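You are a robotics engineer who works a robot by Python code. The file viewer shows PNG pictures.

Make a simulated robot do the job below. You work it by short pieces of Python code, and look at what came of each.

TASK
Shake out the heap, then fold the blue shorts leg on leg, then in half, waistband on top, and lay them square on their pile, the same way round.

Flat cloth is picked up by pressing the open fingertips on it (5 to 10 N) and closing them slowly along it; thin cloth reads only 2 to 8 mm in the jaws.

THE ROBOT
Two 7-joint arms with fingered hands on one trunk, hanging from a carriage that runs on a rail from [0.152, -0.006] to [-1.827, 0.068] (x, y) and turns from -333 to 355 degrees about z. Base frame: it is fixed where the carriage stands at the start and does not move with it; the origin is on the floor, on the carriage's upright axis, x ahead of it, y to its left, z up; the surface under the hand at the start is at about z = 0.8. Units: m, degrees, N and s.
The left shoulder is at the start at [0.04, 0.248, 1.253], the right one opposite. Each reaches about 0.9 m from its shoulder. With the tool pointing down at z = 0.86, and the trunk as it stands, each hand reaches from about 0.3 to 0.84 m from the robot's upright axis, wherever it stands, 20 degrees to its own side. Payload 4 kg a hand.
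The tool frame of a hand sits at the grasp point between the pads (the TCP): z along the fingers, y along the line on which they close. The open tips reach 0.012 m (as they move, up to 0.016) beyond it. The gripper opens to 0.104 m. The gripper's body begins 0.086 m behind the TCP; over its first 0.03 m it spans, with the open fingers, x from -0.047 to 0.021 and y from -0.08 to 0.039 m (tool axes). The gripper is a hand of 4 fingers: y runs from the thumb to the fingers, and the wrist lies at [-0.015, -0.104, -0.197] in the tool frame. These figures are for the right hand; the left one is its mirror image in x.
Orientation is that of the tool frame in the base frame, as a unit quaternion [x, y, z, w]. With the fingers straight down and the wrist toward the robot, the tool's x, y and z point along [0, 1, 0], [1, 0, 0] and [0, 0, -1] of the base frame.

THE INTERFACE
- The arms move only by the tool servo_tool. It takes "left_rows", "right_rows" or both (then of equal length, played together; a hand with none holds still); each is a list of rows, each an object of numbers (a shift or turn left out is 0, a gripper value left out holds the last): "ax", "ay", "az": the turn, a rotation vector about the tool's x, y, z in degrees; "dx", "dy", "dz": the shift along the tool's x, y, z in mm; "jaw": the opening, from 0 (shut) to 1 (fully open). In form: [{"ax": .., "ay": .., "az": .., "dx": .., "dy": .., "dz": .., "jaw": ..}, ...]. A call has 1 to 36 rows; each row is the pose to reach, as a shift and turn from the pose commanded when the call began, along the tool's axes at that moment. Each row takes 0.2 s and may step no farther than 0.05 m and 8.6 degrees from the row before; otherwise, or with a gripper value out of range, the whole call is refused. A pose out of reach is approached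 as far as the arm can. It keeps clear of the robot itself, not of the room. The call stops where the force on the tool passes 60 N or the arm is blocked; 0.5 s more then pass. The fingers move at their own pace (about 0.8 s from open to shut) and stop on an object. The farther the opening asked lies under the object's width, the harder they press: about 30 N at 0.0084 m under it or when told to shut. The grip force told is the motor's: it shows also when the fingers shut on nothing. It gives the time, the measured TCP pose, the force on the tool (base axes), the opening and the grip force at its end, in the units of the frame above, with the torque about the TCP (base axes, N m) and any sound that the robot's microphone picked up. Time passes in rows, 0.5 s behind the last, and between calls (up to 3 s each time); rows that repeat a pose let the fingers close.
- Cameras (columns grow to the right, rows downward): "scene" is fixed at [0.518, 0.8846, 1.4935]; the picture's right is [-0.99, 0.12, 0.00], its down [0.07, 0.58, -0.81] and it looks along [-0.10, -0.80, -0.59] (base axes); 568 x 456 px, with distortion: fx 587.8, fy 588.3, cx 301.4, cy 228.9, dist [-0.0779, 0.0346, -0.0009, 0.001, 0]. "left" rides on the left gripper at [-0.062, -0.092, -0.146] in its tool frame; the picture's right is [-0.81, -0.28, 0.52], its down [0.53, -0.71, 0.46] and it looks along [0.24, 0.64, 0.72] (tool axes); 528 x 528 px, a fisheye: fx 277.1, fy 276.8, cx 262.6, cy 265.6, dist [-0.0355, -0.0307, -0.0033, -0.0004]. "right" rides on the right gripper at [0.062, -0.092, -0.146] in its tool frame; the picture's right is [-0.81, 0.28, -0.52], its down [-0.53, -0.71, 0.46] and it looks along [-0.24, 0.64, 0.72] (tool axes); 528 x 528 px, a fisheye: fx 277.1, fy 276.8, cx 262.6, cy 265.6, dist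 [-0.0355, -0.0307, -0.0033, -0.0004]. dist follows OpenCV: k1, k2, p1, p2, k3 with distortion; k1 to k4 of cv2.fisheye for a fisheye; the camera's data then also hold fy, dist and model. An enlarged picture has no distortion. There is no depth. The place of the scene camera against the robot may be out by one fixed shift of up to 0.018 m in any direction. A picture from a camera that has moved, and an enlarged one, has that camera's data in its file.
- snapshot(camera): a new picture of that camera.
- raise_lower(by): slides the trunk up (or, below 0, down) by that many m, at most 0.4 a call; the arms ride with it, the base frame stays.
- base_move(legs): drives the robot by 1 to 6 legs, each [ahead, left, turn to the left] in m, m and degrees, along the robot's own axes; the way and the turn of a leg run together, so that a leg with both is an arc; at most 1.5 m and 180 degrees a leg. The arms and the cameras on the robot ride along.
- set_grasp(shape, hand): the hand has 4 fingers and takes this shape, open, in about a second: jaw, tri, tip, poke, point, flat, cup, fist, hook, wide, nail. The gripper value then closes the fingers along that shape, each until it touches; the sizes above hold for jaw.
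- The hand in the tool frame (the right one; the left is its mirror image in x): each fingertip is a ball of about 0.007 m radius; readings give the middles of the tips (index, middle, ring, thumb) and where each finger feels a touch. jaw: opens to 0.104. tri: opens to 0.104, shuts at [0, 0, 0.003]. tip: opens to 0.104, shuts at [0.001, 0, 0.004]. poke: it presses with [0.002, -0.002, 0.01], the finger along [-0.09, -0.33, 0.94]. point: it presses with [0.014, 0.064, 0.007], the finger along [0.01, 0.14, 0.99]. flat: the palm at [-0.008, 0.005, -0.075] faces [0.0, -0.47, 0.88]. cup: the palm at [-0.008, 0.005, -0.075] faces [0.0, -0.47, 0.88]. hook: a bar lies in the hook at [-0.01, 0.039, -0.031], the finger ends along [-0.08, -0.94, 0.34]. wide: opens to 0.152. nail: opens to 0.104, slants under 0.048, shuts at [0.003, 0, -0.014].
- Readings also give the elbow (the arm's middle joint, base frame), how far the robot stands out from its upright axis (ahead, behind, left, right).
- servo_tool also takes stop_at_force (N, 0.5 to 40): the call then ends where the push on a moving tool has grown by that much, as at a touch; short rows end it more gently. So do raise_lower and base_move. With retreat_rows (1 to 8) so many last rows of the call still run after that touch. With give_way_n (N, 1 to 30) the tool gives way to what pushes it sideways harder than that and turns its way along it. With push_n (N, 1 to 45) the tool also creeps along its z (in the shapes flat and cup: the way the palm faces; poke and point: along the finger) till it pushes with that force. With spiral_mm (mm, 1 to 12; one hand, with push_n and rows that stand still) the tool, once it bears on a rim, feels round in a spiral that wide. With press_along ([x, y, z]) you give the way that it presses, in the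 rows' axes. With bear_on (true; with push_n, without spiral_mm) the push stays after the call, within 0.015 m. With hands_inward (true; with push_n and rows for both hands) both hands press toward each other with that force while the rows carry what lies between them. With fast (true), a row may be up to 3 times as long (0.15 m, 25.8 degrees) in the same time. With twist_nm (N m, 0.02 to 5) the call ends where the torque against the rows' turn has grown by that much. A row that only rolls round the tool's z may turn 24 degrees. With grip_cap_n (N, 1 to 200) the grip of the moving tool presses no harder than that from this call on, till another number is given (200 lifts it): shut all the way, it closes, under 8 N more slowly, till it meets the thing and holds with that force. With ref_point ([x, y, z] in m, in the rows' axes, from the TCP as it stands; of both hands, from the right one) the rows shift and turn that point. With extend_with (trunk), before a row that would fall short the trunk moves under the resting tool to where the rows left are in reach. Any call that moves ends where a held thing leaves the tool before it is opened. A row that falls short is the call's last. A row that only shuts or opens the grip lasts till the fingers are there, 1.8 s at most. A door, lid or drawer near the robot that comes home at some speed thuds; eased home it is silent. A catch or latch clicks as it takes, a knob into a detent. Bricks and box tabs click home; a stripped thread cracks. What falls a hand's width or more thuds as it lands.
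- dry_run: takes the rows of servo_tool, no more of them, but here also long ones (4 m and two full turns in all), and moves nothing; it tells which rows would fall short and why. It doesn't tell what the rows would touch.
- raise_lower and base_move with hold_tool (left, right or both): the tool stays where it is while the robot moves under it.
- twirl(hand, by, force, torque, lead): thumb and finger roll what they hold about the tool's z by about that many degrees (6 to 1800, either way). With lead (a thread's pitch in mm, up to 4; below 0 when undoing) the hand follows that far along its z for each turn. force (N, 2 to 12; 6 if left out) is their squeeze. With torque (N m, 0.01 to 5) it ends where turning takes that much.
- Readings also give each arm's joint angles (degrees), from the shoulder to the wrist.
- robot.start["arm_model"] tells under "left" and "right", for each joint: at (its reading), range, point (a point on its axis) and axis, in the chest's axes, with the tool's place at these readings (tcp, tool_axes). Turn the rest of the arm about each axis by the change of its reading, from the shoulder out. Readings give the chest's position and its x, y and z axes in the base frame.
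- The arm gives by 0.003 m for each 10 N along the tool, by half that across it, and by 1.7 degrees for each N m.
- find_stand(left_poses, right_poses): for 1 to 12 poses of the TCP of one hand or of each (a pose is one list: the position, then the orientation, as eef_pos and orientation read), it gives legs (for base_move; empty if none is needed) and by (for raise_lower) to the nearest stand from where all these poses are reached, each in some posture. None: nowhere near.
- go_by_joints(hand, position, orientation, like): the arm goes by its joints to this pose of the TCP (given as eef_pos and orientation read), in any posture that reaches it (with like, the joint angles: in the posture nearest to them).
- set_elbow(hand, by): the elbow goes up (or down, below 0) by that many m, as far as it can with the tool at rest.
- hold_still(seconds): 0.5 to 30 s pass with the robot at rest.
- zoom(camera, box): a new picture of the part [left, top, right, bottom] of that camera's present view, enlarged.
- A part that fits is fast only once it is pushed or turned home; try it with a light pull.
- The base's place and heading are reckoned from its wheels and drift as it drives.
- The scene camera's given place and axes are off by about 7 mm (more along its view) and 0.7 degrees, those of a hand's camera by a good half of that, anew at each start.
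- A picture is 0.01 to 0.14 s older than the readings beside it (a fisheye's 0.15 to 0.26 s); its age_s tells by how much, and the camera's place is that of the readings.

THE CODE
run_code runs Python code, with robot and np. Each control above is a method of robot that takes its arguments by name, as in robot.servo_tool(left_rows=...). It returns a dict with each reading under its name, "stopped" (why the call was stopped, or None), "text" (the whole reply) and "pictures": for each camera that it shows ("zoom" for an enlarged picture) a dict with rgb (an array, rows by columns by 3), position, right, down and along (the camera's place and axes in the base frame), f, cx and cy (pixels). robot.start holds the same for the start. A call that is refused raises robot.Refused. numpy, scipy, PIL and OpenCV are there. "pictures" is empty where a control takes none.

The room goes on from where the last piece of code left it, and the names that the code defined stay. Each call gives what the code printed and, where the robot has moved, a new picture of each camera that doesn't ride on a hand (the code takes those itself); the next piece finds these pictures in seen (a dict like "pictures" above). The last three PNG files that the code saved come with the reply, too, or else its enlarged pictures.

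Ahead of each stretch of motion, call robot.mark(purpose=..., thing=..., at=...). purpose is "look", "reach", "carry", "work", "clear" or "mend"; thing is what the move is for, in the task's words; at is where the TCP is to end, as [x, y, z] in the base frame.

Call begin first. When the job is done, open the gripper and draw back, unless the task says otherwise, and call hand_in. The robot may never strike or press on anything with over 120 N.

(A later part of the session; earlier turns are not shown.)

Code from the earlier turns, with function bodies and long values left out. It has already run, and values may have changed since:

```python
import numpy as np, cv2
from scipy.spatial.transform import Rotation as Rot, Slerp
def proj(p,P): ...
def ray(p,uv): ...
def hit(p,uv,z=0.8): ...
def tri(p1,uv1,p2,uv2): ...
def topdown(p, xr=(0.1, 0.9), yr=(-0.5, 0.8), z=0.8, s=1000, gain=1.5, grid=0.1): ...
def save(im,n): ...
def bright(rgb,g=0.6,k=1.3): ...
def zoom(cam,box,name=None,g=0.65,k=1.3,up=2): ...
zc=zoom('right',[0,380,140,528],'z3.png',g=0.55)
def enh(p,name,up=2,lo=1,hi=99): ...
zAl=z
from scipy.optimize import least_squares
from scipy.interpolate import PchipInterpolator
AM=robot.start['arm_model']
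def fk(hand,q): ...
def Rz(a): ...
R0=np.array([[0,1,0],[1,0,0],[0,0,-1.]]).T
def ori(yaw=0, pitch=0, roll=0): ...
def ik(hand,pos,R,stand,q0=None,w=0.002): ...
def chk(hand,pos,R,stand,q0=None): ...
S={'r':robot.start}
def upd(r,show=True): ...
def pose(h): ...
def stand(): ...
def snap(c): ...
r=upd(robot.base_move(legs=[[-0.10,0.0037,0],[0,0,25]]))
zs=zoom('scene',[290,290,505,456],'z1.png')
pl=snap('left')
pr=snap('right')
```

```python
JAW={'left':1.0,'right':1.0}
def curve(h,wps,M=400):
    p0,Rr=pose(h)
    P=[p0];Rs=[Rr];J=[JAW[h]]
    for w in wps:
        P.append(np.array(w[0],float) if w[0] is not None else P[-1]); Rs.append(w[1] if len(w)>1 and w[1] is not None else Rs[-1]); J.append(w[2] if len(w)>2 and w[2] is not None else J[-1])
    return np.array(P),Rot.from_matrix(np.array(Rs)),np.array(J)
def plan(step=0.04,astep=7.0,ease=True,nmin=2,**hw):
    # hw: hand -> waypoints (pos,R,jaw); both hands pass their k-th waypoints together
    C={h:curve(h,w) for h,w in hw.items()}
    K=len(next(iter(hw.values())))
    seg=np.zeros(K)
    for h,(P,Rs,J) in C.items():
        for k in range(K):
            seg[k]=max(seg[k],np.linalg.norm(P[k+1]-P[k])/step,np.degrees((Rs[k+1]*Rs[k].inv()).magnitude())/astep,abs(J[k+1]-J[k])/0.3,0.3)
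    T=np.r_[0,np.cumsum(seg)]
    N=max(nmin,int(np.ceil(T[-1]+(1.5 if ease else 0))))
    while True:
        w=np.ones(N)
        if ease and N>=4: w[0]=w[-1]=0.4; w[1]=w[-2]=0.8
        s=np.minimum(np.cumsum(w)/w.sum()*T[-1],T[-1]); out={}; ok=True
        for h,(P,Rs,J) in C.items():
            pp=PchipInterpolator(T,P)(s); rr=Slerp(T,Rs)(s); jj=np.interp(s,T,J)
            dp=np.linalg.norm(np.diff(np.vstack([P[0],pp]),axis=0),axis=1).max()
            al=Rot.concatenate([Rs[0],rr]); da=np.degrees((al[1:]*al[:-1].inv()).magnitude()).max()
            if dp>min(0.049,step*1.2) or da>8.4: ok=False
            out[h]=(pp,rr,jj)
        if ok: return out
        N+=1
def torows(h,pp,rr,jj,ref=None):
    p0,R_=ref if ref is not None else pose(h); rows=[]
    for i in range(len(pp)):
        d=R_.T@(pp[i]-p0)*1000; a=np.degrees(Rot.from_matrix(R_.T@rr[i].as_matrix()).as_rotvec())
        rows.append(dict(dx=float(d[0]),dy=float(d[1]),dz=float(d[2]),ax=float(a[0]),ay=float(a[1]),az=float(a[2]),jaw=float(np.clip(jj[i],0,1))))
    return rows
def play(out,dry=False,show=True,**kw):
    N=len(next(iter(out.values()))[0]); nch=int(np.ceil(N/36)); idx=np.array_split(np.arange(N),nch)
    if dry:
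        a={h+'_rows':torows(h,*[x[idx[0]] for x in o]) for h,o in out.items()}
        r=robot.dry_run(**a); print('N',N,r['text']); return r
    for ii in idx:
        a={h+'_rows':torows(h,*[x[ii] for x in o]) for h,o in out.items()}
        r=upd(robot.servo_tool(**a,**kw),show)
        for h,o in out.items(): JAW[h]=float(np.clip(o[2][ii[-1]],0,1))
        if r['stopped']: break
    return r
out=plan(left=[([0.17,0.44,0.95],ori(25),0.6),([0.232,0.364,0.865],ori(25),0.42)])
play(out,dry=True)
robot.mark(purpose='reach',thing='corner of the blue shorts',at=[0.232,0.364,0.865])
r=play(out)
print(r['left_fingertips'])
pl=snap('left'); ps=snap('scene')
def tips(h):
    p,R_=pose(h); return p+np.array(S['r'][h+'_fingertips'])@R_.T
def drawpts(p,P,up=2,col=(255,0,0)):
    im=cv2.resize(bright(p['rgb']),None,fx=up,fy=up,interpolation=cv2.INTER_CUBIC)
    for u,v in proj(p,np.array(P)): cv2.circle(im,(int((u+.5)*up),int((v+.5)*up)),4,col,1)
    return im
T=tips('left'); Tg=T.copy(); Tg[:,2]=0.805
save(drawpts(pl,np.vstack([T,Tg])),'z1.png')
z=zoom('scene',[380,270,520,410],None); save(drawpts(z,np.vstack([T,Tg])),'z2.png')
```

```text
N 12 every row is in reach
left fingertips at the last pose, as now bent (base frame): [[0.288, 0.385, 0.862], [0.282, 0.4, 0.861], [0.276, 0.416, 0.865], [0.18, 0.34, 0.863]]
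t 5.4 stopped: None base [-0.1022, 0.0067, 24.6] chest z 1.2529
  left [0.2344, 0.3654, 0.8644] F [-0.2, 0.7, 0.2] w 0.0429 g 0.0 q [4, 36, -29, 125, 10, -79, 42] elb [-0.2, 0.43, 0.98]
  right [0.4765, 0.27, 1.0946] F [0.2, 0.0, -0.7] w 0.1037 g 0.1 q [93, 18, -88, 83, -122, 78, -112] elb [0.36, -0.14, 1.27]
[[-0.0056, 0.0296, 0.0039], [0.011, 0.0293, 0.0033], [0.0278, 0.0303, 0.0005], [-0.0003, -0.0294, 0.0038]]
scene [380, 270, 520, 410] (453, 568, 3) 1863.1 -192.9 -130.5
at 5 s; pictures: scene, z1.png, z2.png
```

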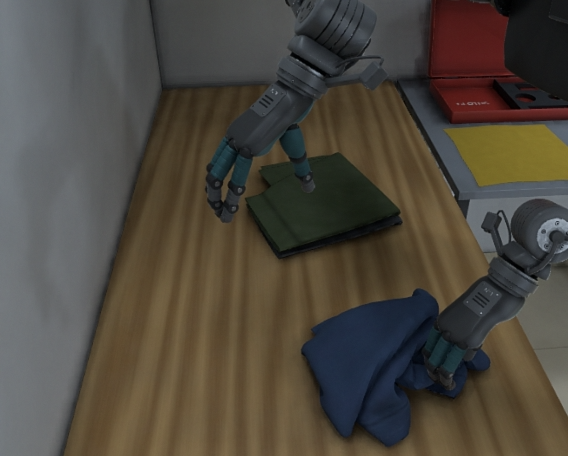

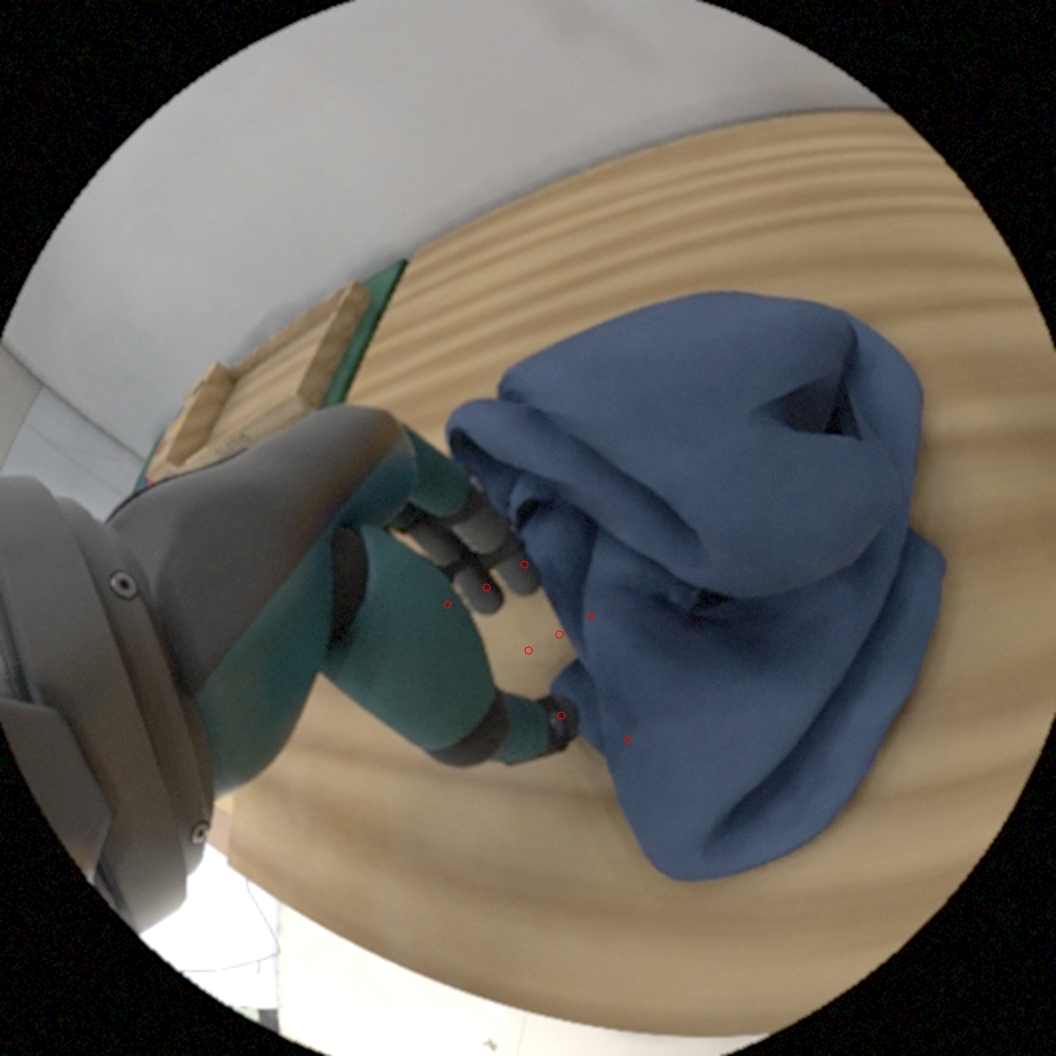

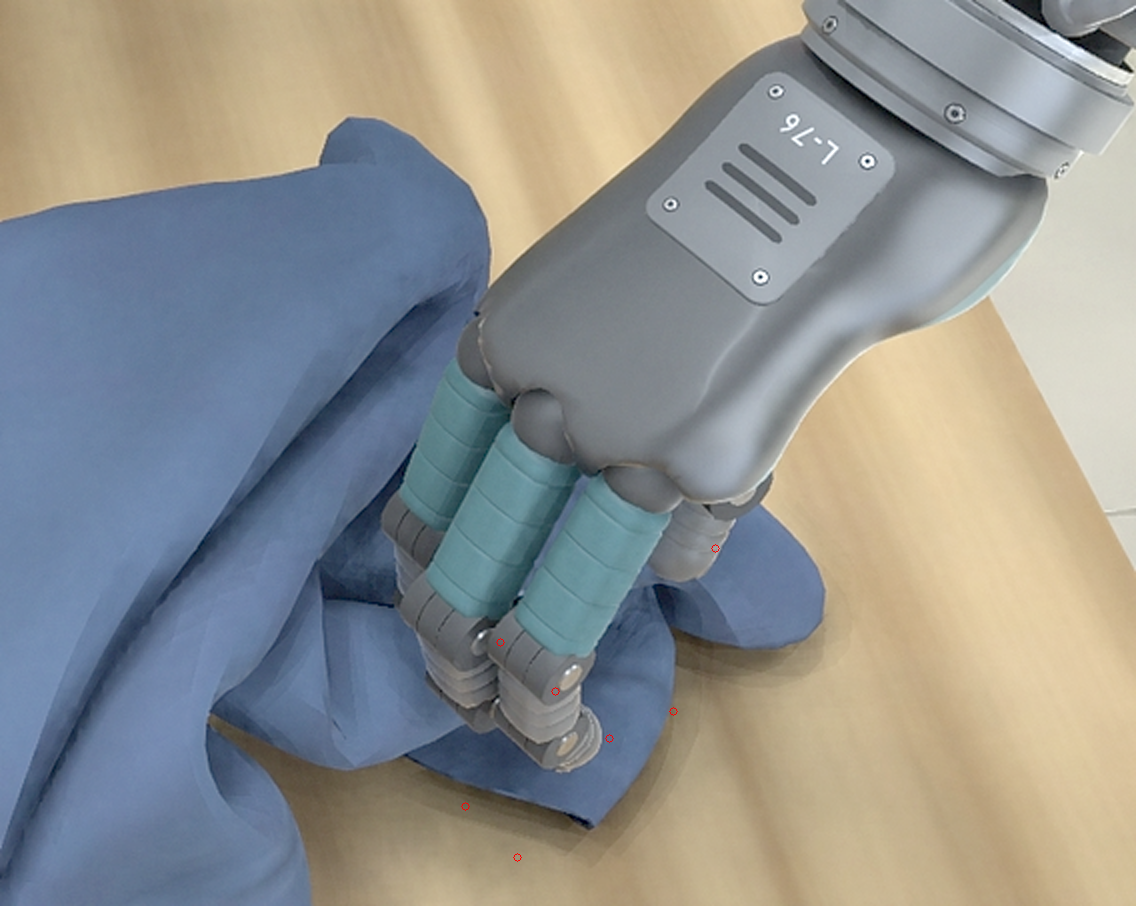

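```python
robot.mark(purpose='reach',thing='corner of the blue shorts',at=[0.229,0.356,0.815])
out=plan(step=0.02,left=[([0.224,0.374,0.832],ori(25),0.34),([0.229,0.356,0.823],ori(25),0.34)])
r=play(out,stop_at_force=6)
def pinch(hands,N=7,npress=6,nclose=8,**kw):
    a={}
    for h in hands:
        j0=JAW[h]
        a[h+'_rows']=[dict(jaw=j0)]*npress+[dict(jaw=float(j0*(1-(i+1)/nclose))) for i in range(nclose)]+[dict(jaw=0.0)]
        JAW[h]=0.0
    return upd(robot.servo_tool(**a,push_n=N,**kw))
r=pinch(['left'])
print(r['text'])
pl=snap('left'); save(drawpts(pl,tips('left')),'z1.png')
z=zoom('scene',[380,310,500,410],None); save(drawpts(z,tips('left')),'z2.png')
```

```text
t 8.0 stopped: None base [-0.1022, 0.0067, 24.6] chest z 1.2531
  left [0.2261, 0.3559, 0.8221] F [0.2, -0.2, 1.1] w 0.0353 g 0.0 q [1, 36, -31, 122, 5, -74, 45] elb [-0.21, 0.42, 0.98]
  right [0.4766, 0.2699, 1.0946] F [0.3, -0.1, -0.6] w 0.1037 g 0.0 q [93, 18, -88, 83, -122, 78, -112] elb [0.36, -0.14, 1.27]
t 13.1 stopped: None base [-0.1022, 0.0067, 24.6] chest z 1.2532
  left [0.23, 0.3547, 0.8111] F [-0.8, 0.9, 7.9] w 0.005 g 29.5 q [0, 35, -32, 120, 5, -72, 45] elb [-0.21, 0.42, 0.98]
  right [0.478, 0.2704, 1.0945] F [-0.1, 0.8, 0.6] w 0.1037 g 0.1 q [93, 18, -88, 83, -122, 78, -112] elb [0.36, -0.14, 1.27]
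clock: 13.1
left_eef_pos: [0.23, 0.3547, 0.8111]
left_orientation: [0.537, 0.844, -0.001, 0.004]
left_force: [-0.8, 0.9, 7.9]
left_mean force: [-0.01, 0.23, 5.6]
left_wrist_torque: [0.01, -0.07, 0.02]
left_gripper_width: 0.005
left_grip_force: 29.5
left_shape: jaw
left_fingertips: [[-0.0084, 0.0085, 0.0027], [0.0124, 0.0064, 0.0011], [0.0266, 0.0072, -0.0001], [0.0015, 0.0068, -0.0043]]
left_joint angles: [0.4, 35.2, -31.5, 120.4, 4.9, -71.5, 44.7]
left_elbow: [-0.2121, 0.4152, 0.9783]
right_eef_pos: [0.478, 0.2704, 1.0945]
right_orientation: [0.54, 0.842, 0.0, 0.0]
right_force: [-0.1, 0.8, 0.6]
right_mean force: [-0.2, 0.03, -0.03]
right_wrist_torque: [0.0, -0.02, -0.01]
right_gripper_width: 0.1037
right_grip_force: 0.1
right_shape: jaw
right_fingertips: [[0.0061, 0.058, 0.0029], [-0.0111, 0.0591, 0.004], [-0.0284, 0.0593, -0.0004], [0.0004, -0.0592, 0.002]]
right_joint angles: [92.8, 17.8, -87.7, 83.1, -121.7, 78.3, -112.0]
right_elbow: [0.3569, -0.1359, 1.2697]
left joints allow a turn about the tool's z of: [230.0, -90.0]
trunk travel left (down, up): [-0.375, 0.388]
robot x, y, heading: [-0.1022, 0.0067, 24.6]
stands out: [0.712, 0.094, 0.5, 0.385]
chest position: [-0.0995, 0.003, 1.2532]
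chest axes: [[0.9098, 0.415, 0.0002], [-0.415, 0.9098, -0.0004], [-0.0003, 0.0003, 1.0]]
scene [380, 310, 500, 410] (453, 568, 3) 2596.2 -335.2 -359.0
at 13 s; pictures: scene, z1.png, z2.png
```

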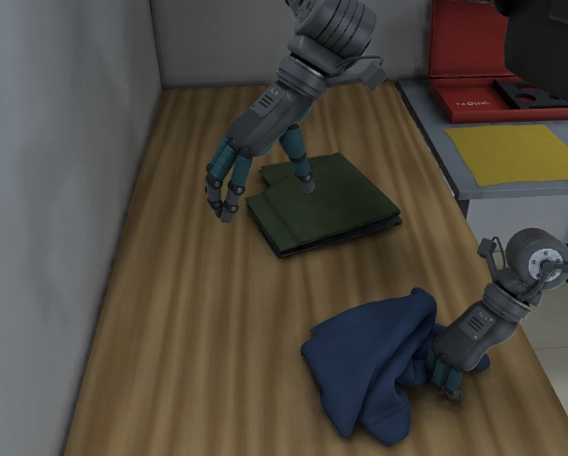

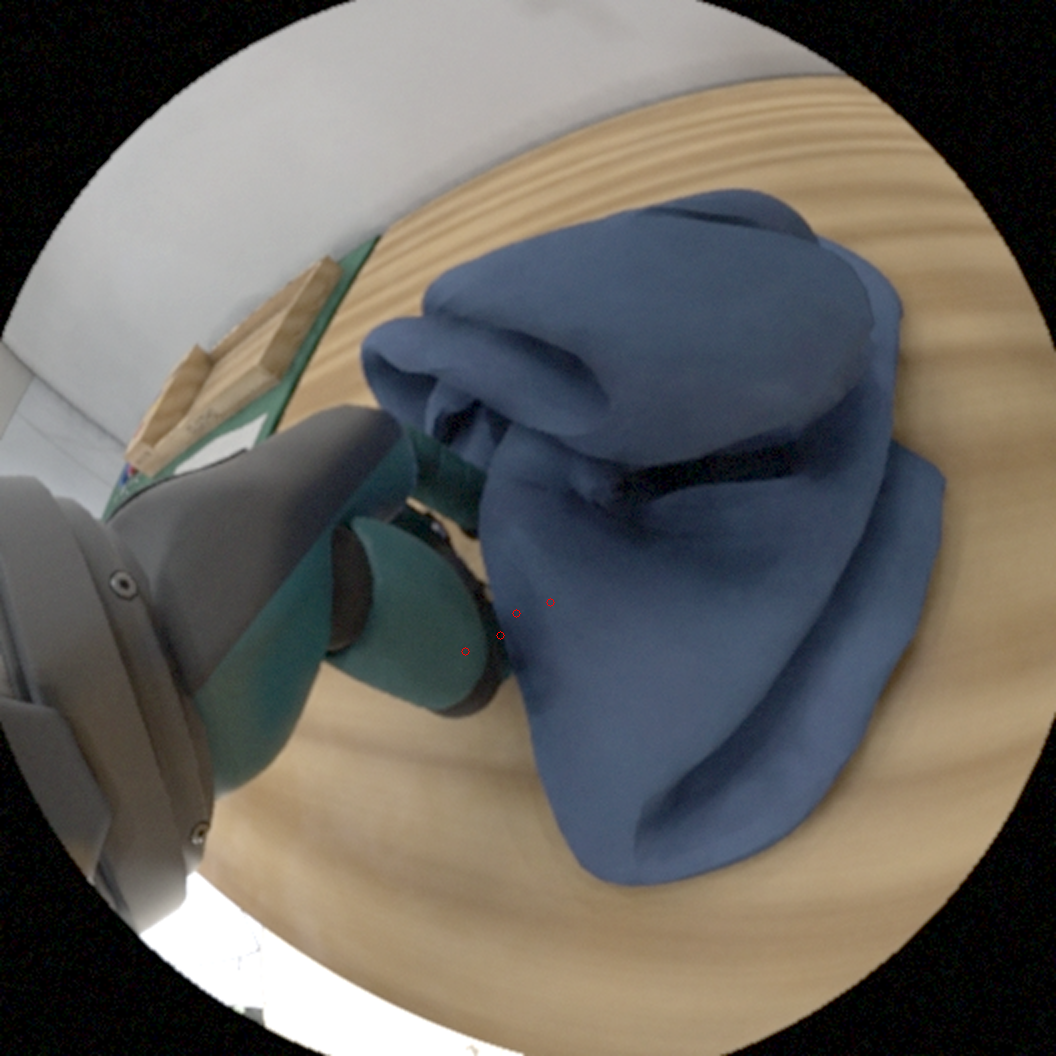

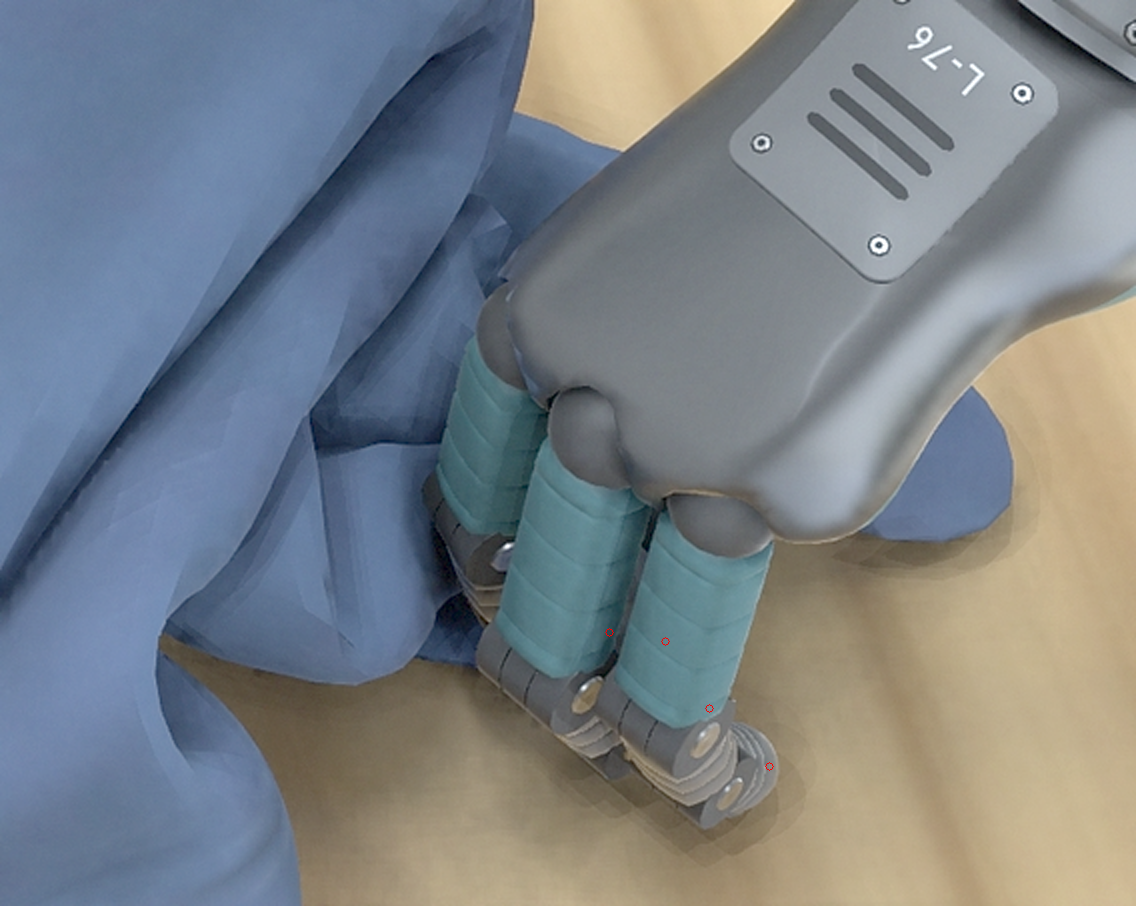

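```python
robot.mark(purpose='work',thing='lift the blue shorts out of the heap',at=[0.25,0.37,0.97])
out=plan(step=0.025,left=[([0.232,0.362,0.87],ori(25),0),([0.25,0.37,0.97],ori(25,10),0)])
r=play(out)
print(r['left_fingertips'])
pl=snap('left'); save(drawpts(pl,tips('left')),'z1.png')
z=zoom('scene',[290,220,540,456],None); save(drawpts(z,tips('left')),'z2.png')
```

```text
t 15.5 stopped: None base [-0.1022, 0.0067, 24.6] chest z 1.2531
  left [0.2483, 0.3714, 0.9681] F [-0.2, -0.4, -1.2] w 0.0023 g 29.8 q [9, 36, -25, 135, 9, -86, 42] elb [-0.18, 0.44, 0.99]
  right [0.4776, 0.2708, 1.0945] F [-0.1, 0.9, -0.5] w 0.1037 g 0.1 q [93, 18, -88, 83, -122, 78, -112] elb [0.36, -0.14, 1.27]
[[-0.0093, 0.0091, 0.0045], [0.0121, 0.0046, 0.0017], [0.0271, 0.0038, 0.0004], [0.0019, 0.0071, -0.0033]]
scene [290, 220, 540, 456] (453, 568, 3) 1105.1 65.7 16.7
at 16 s; pictures: scene, z1.png, z2.png
```

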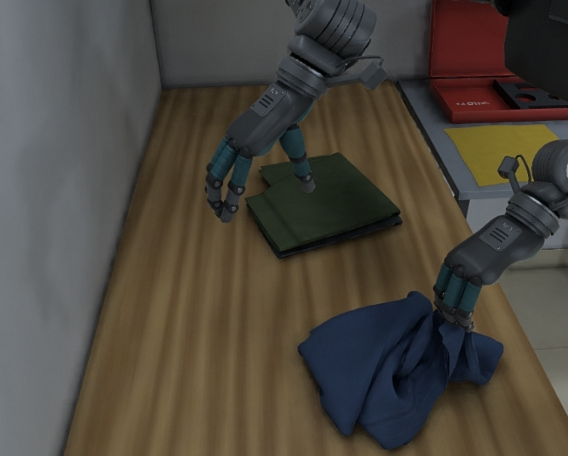

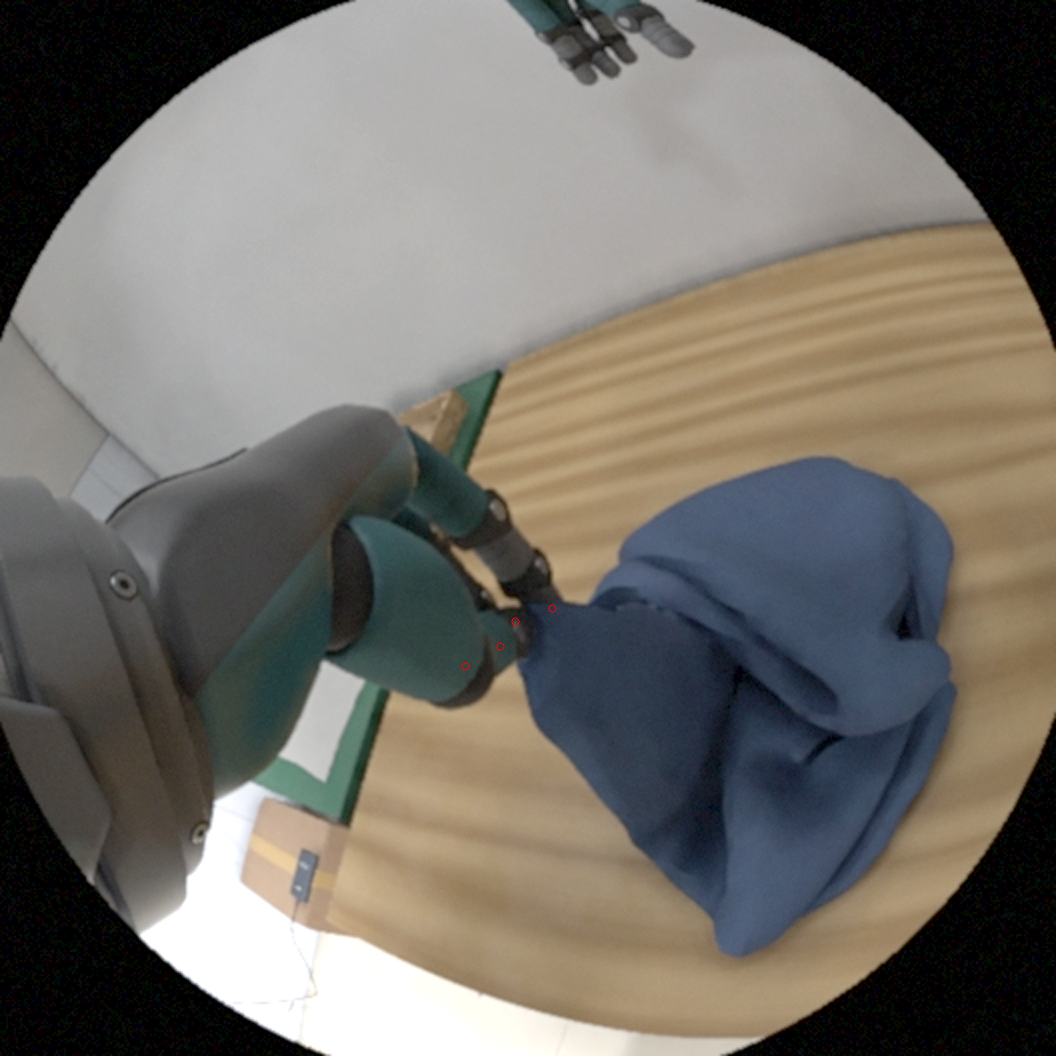

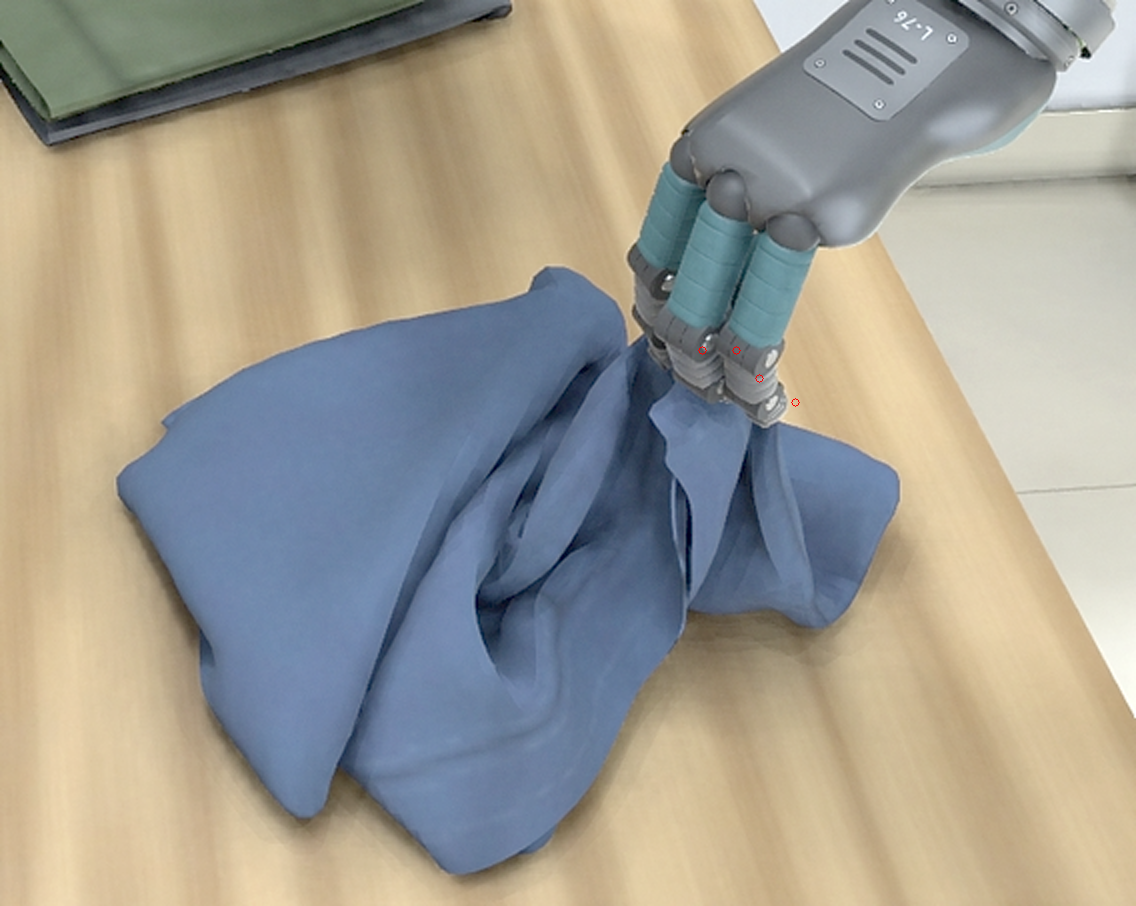

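```python
st=(-0.102,24.6,1.453)
ql=S['r']['left_joint angles']; qr=S['r']['right_joint angles']
for pt in [30,45,60]:
    chk('left',[0.34,0.40,1.52],ori(10,pt),st,ql)
for yw,pt in [(60,45),(75,60),(45,45),(60,20)]:
    chk('right',[0.33,0.10,1.17],ori(yw,pt),st,qr)
```

```text
left [0.34 0.4  1.52] err 0.000 0.0 [ 73  48 -37 120  50 -81  39] elbow [-0.06  0.55  1.41]
left [0.34 0.4  1.52] err 0.000 0.0 [ 55  45 -25 128  34 -72  38] elbow [-0.07  0.54  1.34]
left [0.34 0.4  1.52] err 0.000 0.0 [ 39  41 -18 134  17 -58  38] elbow [-0.09  0.51  1.28]
right [0.33 0.1  1.17] err 0.001 0.6 [ -17   38  -19  135 -162   20 -170] elbow [ 0.07 -0.4   1.19]
right [0.33 0.1  1.17] err 0.000 0.0 [  -4   57  -36  122 -153  -17 -167] elbow [ 0.16 -0.44  1.26]
right [0.33 0.1  1.17] err 0.015 11.0 [ -21   30  -15  137 -162   25 -170] elbow [ 0.03 -0.38  1.18]
right [0.33 0.1  1.17] err 0.000 0.0 [  35   61  -61  138 -160   48 -133] elbow [ 0.26 -0.4   1.31]
at 16 s; pictures: none, as the robot has not moved
```

```python
qn=[40,40,-60,120,20,-60,60]
for yw,pt in [(60,45),(75,60),(45,45),(60,20),(45,30)]:
    q=chk('right',[0.36,0.08,1.17],ori(yw,pt),st,qn)
q=chk('right',[0.36,0.08,1.17],ori(55,35),st,qn)
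def fkw(hand,q,st):
    bx,hd,cz=st; C=np.array([bx,-0.037*bx,cz]); Rc=Rz(hd); a,B,pts=fk(hand,q); return Rc@a+C,Rc@B,(Rc@pts.T).T+C
for t in np.linspace(0,1,9):
    qq=np.array(qr)*(1-t)+q*t; a,B,pts=fkw('right',qq,st); print(np.round(a,2),np.round(B[:,2],2),'wrist',np.round(pts[5],2),'elb',np.round(pts[3],2))
st2=(-0.102,24.6,1.253)
for P,R_,s_ in [([0.15,0.14,0.82],ori(0),st2),([0.15,0.14,0.82],ori(30),st2),([0.62,0.14,1.3],ori(0,45),st2),([0.62,0.05,0.81],ori(0),st2),([0.28,-0.28,0.84],ori(18),st2),([0.3,0.3,0.82],ori(90),st2)]:
    chk('right',P,R_,s_,qn); chk('right',P,R_,s_,qr)
```

```text
right [0.36 0.08 1.17] err 0.000 0.0 [ -4  60 -32 133 -27 -17  72] elbow [ 0.16 -0.45  1.27]
right [0.36 0.08 1.17] err 0.000 0.0 [  1  62 -39 119  32  22  14] elbow [ 0.18 -0.45  1.28]
right [0.36 0.08 1.17] err 0.000 0.0 [  1  56 -44 136 -39 -41  80] elbow [ 0.17 -0.43  1.26]
right [0.36 0.08 1.17] err 0.000 0.0 [ 24  62 -47 135  28 -45  37] elbow [ 0.23 -0.42  1.3 ]
right [0.36 0.08 1.17] err 0.000 0.0 [  9  55 -42 139  -6 -52  57] elbow [ 0.19 -0.41  1.26]
right [0.36 0.08 1.17] err 0.000 0.0 [  9  63 -43 137  -7 -34  61] elbow [ 0.2  -0.44  1.29]
[0.48 0.27 1.3 ] [-0.  0. -1.] wrist [0.39 0.21 1.49] elb [ 0.36 -0.14  1.47]
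[0.39 0.31 1.26] [-0.46  0.41 -0.79] wrist [0.39 0.18 1.44] elb [ 0.36 -0.17  1.42]
[0.33 0.32 1.27] [-0.64  0.72 -0.27] wrist [0.39 0.14 1.4 ] elb [ 0.35 -0.21  1.37]
[0.31 0.31 1.31] [-0.42  0.88  0.23] wrist [0.38 0.1  1.36] elb [ 0.34 -0.25  1.33]
[0.34 0.28 1.32] [0.07 0.89 0.44] wrist [0.36 0.06 1.32] elb [ 0.31 -0.29  1.3 ]
[0.37 0.24 1.31] [0.53 0.8  0.28] wrist [0.34 0.02 1.3 ] elb [ 0.28 -0.33  1.28]
[0.39 0.19 1.28] [ 0.73  0.67 -0.12] wrist [ 0.32 -0.02  1.28] elb [ 0.25 -0.37  1.27]
[0.39 0.13 1.22] [ 0.63  0.55 -0.55] wrist [ 0.29 -0.06  1.27] elb [ 0.22 -0.41  1.28]
[0.36 0.08 1.17] [ 0.33  0.47 -0.82] wrist [ 0.26 -0.09  1.27] elb [ 0.2  -0.44  1.29]
right [0.15 0.14 0.82] err 0.000 0.0 [-18  -3 -54 117 -52 -93  65] elbow [-0.05 -0.2   0.94]
right [0.15 0.14 0.82] err 0.000 0.0 [  84   -4 -128  117 -130   95  -22] elbow [ 0.31 -0.03  1.2 ]
right [0.15 0.14 0.82] err 0.000 0.0 [ -8  14 -58 125 -29 -86  50] elbow [ 0.03 -0.27  0.93]
right [0.15 0.14 0.82] err 0.000 0.0 [  84    5 -131  125 -151   86  -46] elbow [ 0.33 -0.07  1.2 ]
right [0.62 0.14 1.3 ] err 0.000 0.0 [ 69  18 -44  94 -13 -90  52] elbow [ 0.35 -0.15  1.16]
right [0.62 0.14 1.3 ] err 0.000 0.0 [ 123   28 -116   94 -145   80  -82] elbow [ 0.33 -0.22  1.41]
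right [0.62 0.05 0.81] err 0.000 0.0 [ 48  31 -61  70  22 -65  67] elbow [ 0.31 -0.24  1.07]
right [0.62 0.05 0.81] err 0.000 0.0 [  74   34 -105   70 -137   53  -93] elbow [ 0.35 -0.23  1.17]
right [ 0.28 -0.28  0.84] err 0.000 0.0 [ 22 112 -90 140 -27 -36 119] elbow [ 0.14 -0.5   1.34]
right [ 0.28 -0.28  0.84] err 0.000 0.0 [  94  134 -142  140 -162   32 -135] elbow [-0.05 -0.52  1.22]
right [0.3  0.3  0.82] err 0.000 0.0 [ 48  15 -74  85  51 -52  -2] elbow [ 0.28 -0.15  1.04]
right [0.3  0.3  0.82] err 0.000 0.0 [  83   11 -119   85 -112   24 -156] elbow [ 0.34 -0.11  1.2 ]
at 16 s; pictures: none, as the robot has not moved
```

```python
robot.mark(purpose='work',thing='lift the blue shorts out of the heap',at=[0.33,0.40,1.52])
r=upd(robot.raise_lower(by=0.2))
out=plan(left=[([0.28,0.39,1.33],ori(18,28),0),([0.33,0.40,1.52],ori(10,45),0)],right=[([0.47,0.13,1.27],ori(30,5),1),([0.45,0.02,1.22],ori(35,15),1)])
play(out,dry=True)
r=play(out)
pl=snap('left'); pr=snap('right')
save(np.hstack([bright(pl['rgb']),bright(pr['rgb'])]),'z1.png')
z=zoom('scene',[270,0,568,400],'z2.png')
```

```text
t 18.7 stopped: None base [-0.1022, 0.0067, 24.6] chest z 1.453
  left [0.2497, 0.3711, 1.1667] F [0.6, 0.9, -1.9] w 0.0023 g 29.8 q [9, 37, -26, 135, 10, -86, 42] elb [-0.18, 0.45, 1.19]
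  right [0.4769, 0.2693, 1.2935] F [-0.1, 0.2, -0.1] w 0.1037 g 0.2 q [93, 18, -88, 83, -122, 78, -112] elb [0.36, -0.14, 1.47]
N 11 every row is in reach
left fingertips at the last pose, as now bent (base frame): [[0.34, 0.391, 1.525], [0.332, 0.412, 1.523], [0.327, 0.426, 1.524], [0.332, 0.401, 1.528]]
right fingertips at the last pose, as now bent (base frame): [[0.494, 0.059, 1.234], [0.504, 0.045, 1.233], [0.513, 0.031, 1.237], [0.404, -0.011, 1.204]]
t 21.4 stopped: None base [-0.1022, 0.0067, 24.6] chest z 1.4526
  left [0.3286, 0.3997, 1.5208] F [0.8, 1.0, -2.6] w 0.0024 g 29.9 q [48, 34, -14, 130, 31, -80, 27] elb [-0.03, 0.5, 1.29]
  right [0.4489, 0.0206, 1.2217] F [-0.1, -0.1, -0.8] w 0.1037 g 0.0 q [81, 72, -94, 133, -148, 56, -110] elb [0.28, -0.42, 1.43]
scene [270, 0, 568, 400] (453, 568, 3) 652.1 222.8 259.3
at 22 s; pictures: scene, z1.png, z2.png
```

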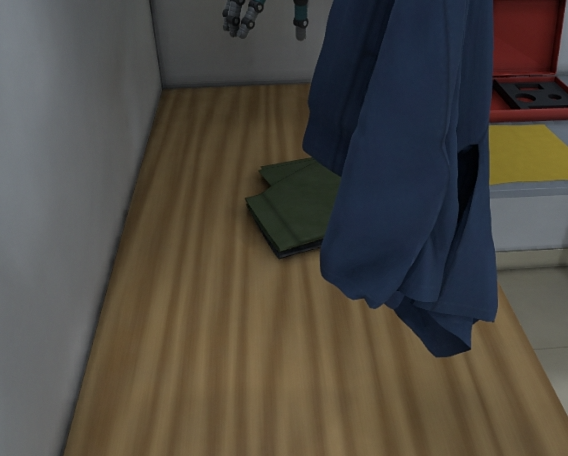

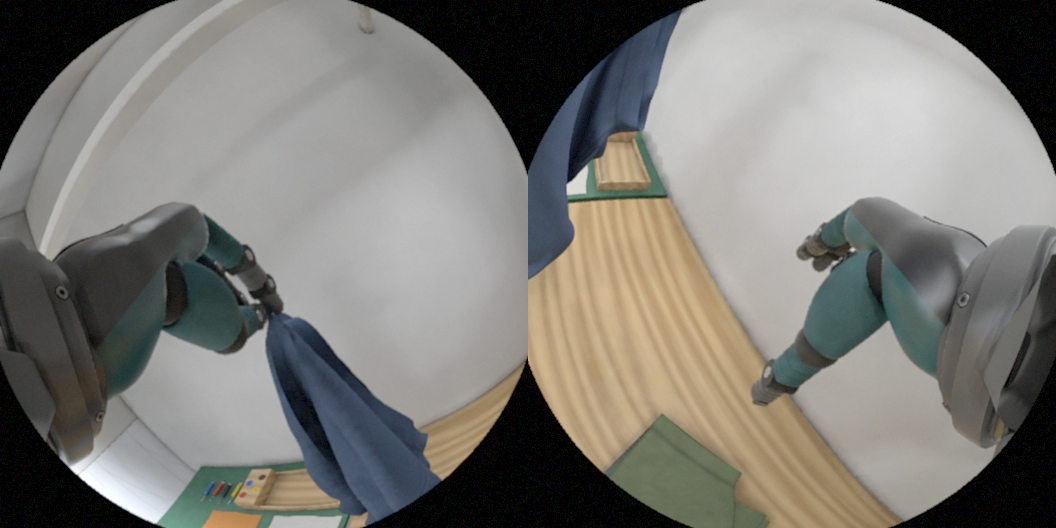

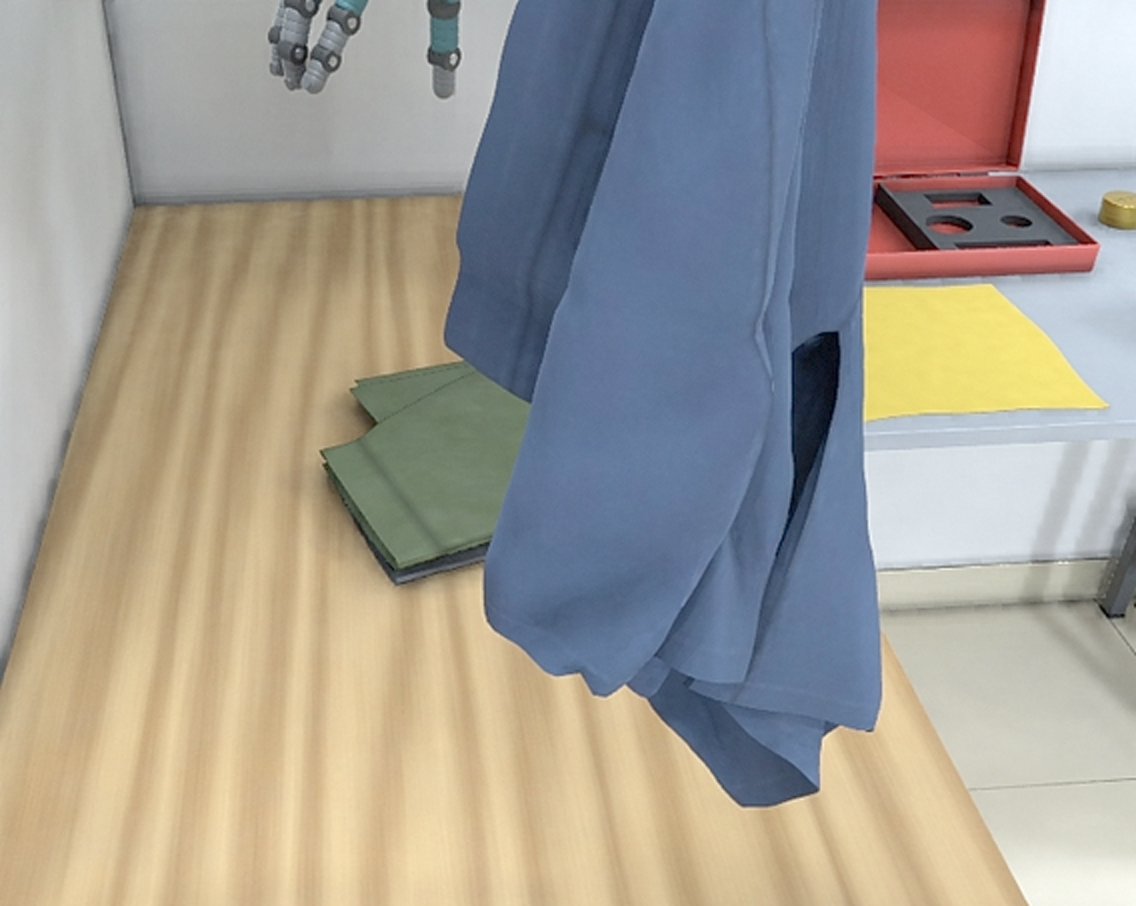

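```python
zs=zoom('scene',[270,30,420,200],'z1.png')
zr=zoom('right',[20,40,160,200],'z2.png')
zl=zoom('left',[330,370,470,510],'z3.png')
```

```text
scene [270, 30, 420, 200] (453, 568, 3) 1550.4 167.7 529.3
right [20, 40, 160, 200] (528, 528, 3) 279.6 599.3 599.3
left [330, 370, 470, 510] (528, 528, 3) 280.7 -74.2 -74.2
at 26 s; pictures: z1.png, z2.png, z3.png
```

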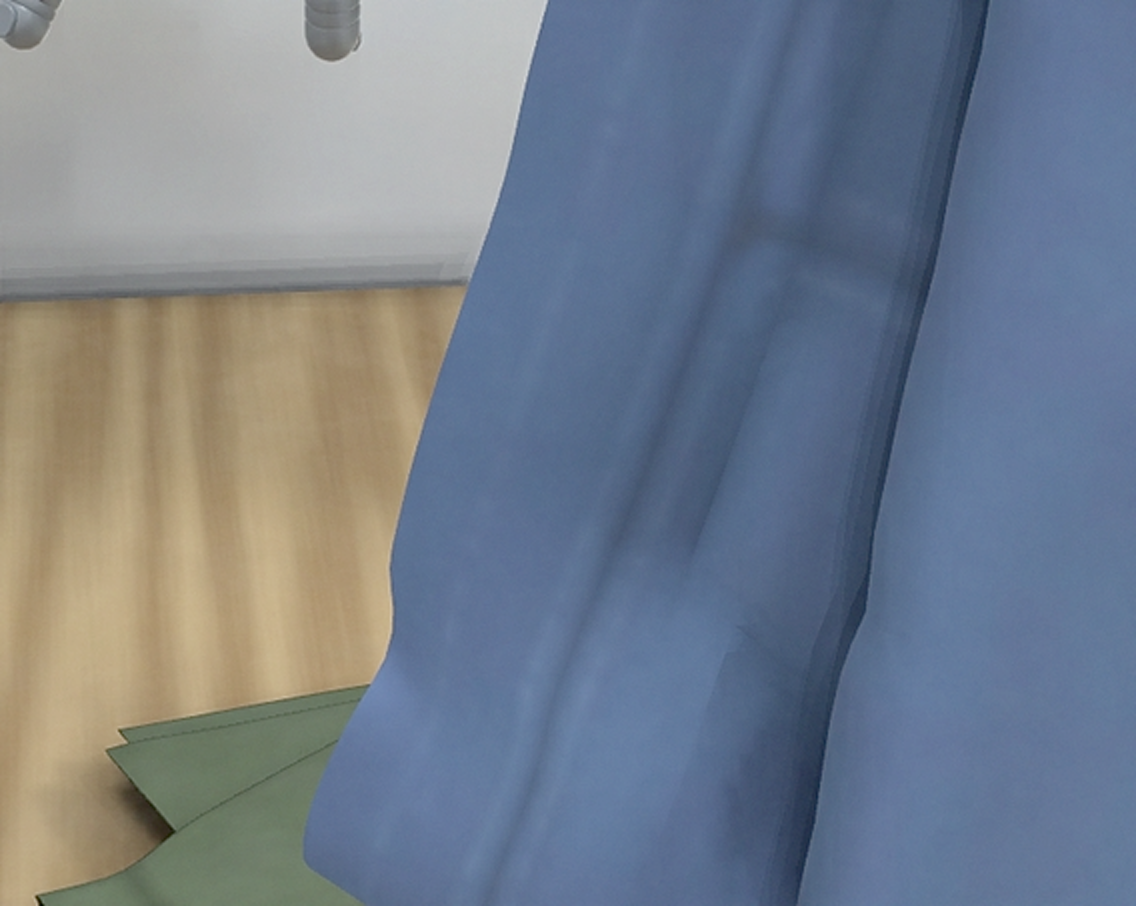

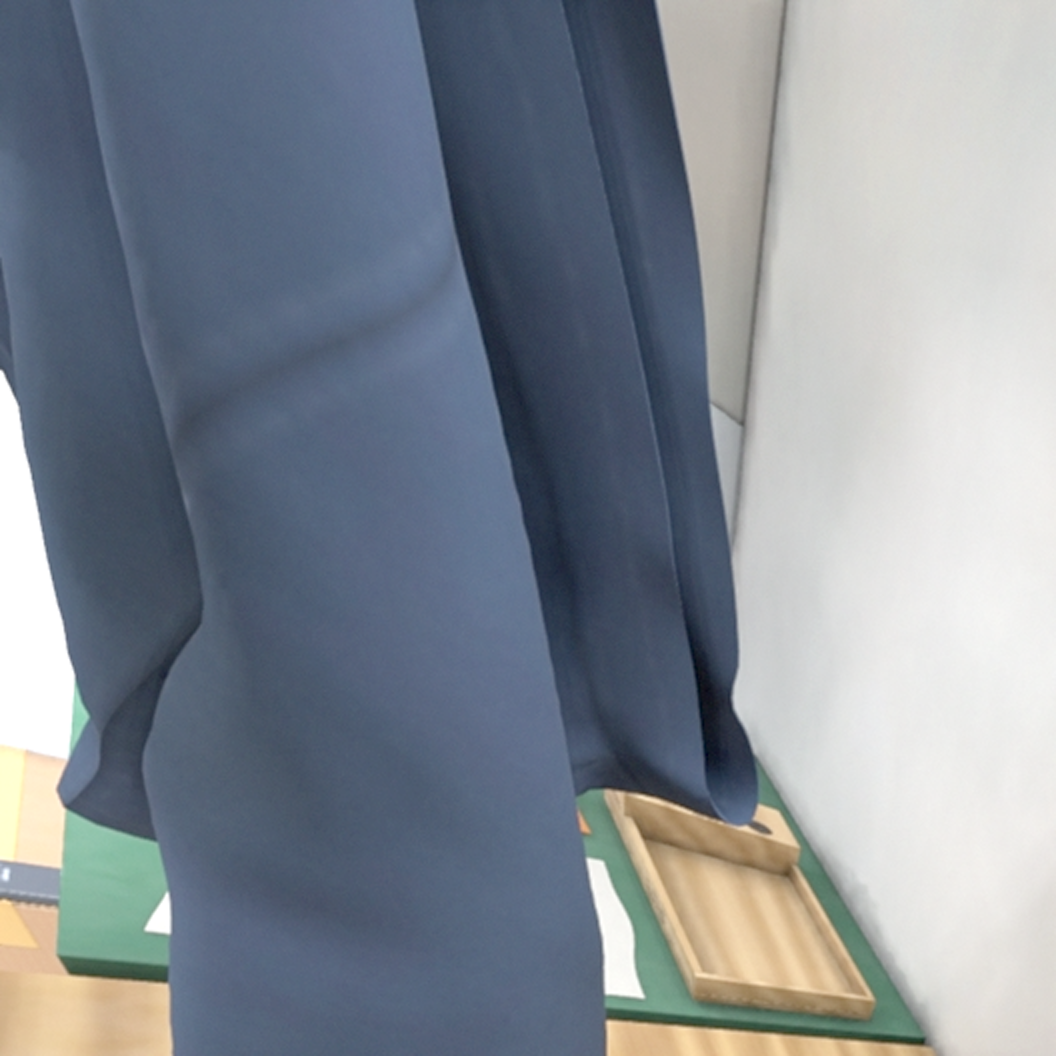

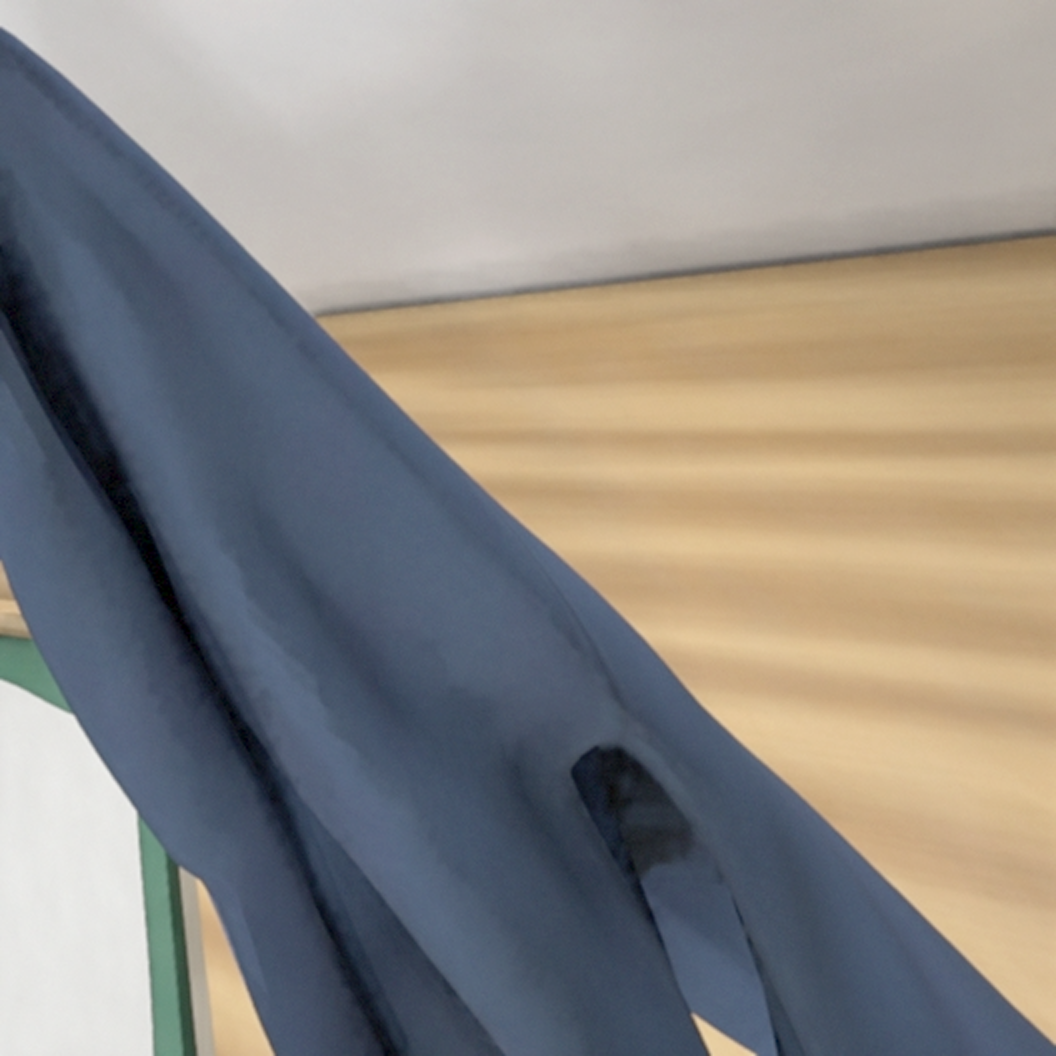

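```python
r=upd(robot.hold_still(seconds=3))
print(r['left_mean force'])
ps=snap('scene'); pl=snap('left'); pr=snap('right')
save(np.hstack([bright(pl['rgb']),bright(pr['rgb'])]),'z1.png')
zs=zoom('scene',[270,30,470,230],'z2.png')
zr=zoom('right',[20,40,160,200],'z3.png')
```

```text
t 31.9 stopped: None base [-0.1022, 0.0067, 24.6] chest z 1.4526
  left [0.3283, 0.3997, 1.5205] F [-0.2, -0.3, -1.9] w 0.0024 g 30.0 q [48, 34, -14, 130, 31, -80, 27] elb [-0.03, 0.5, 1.29]
  right [0.4488, 0.0205, 1.2219] F [0.5, 0.4, 0.0] w 0.1037 g 0.1 q [81, 72, -94, 133, -148, 56, -110] elb [0.28, -0.42, 1.43]
[0.02, 0.14, -2.38]
scene [270, 30, 470, 230] (453, 568, 3) 1316.1 128.3 450.5
right [20, 40, 160, 200] (528, 528, 3) 279.6 599.3 599.3
at 33 s; pictures: scene, z1.png, z2.png, z3.png
```

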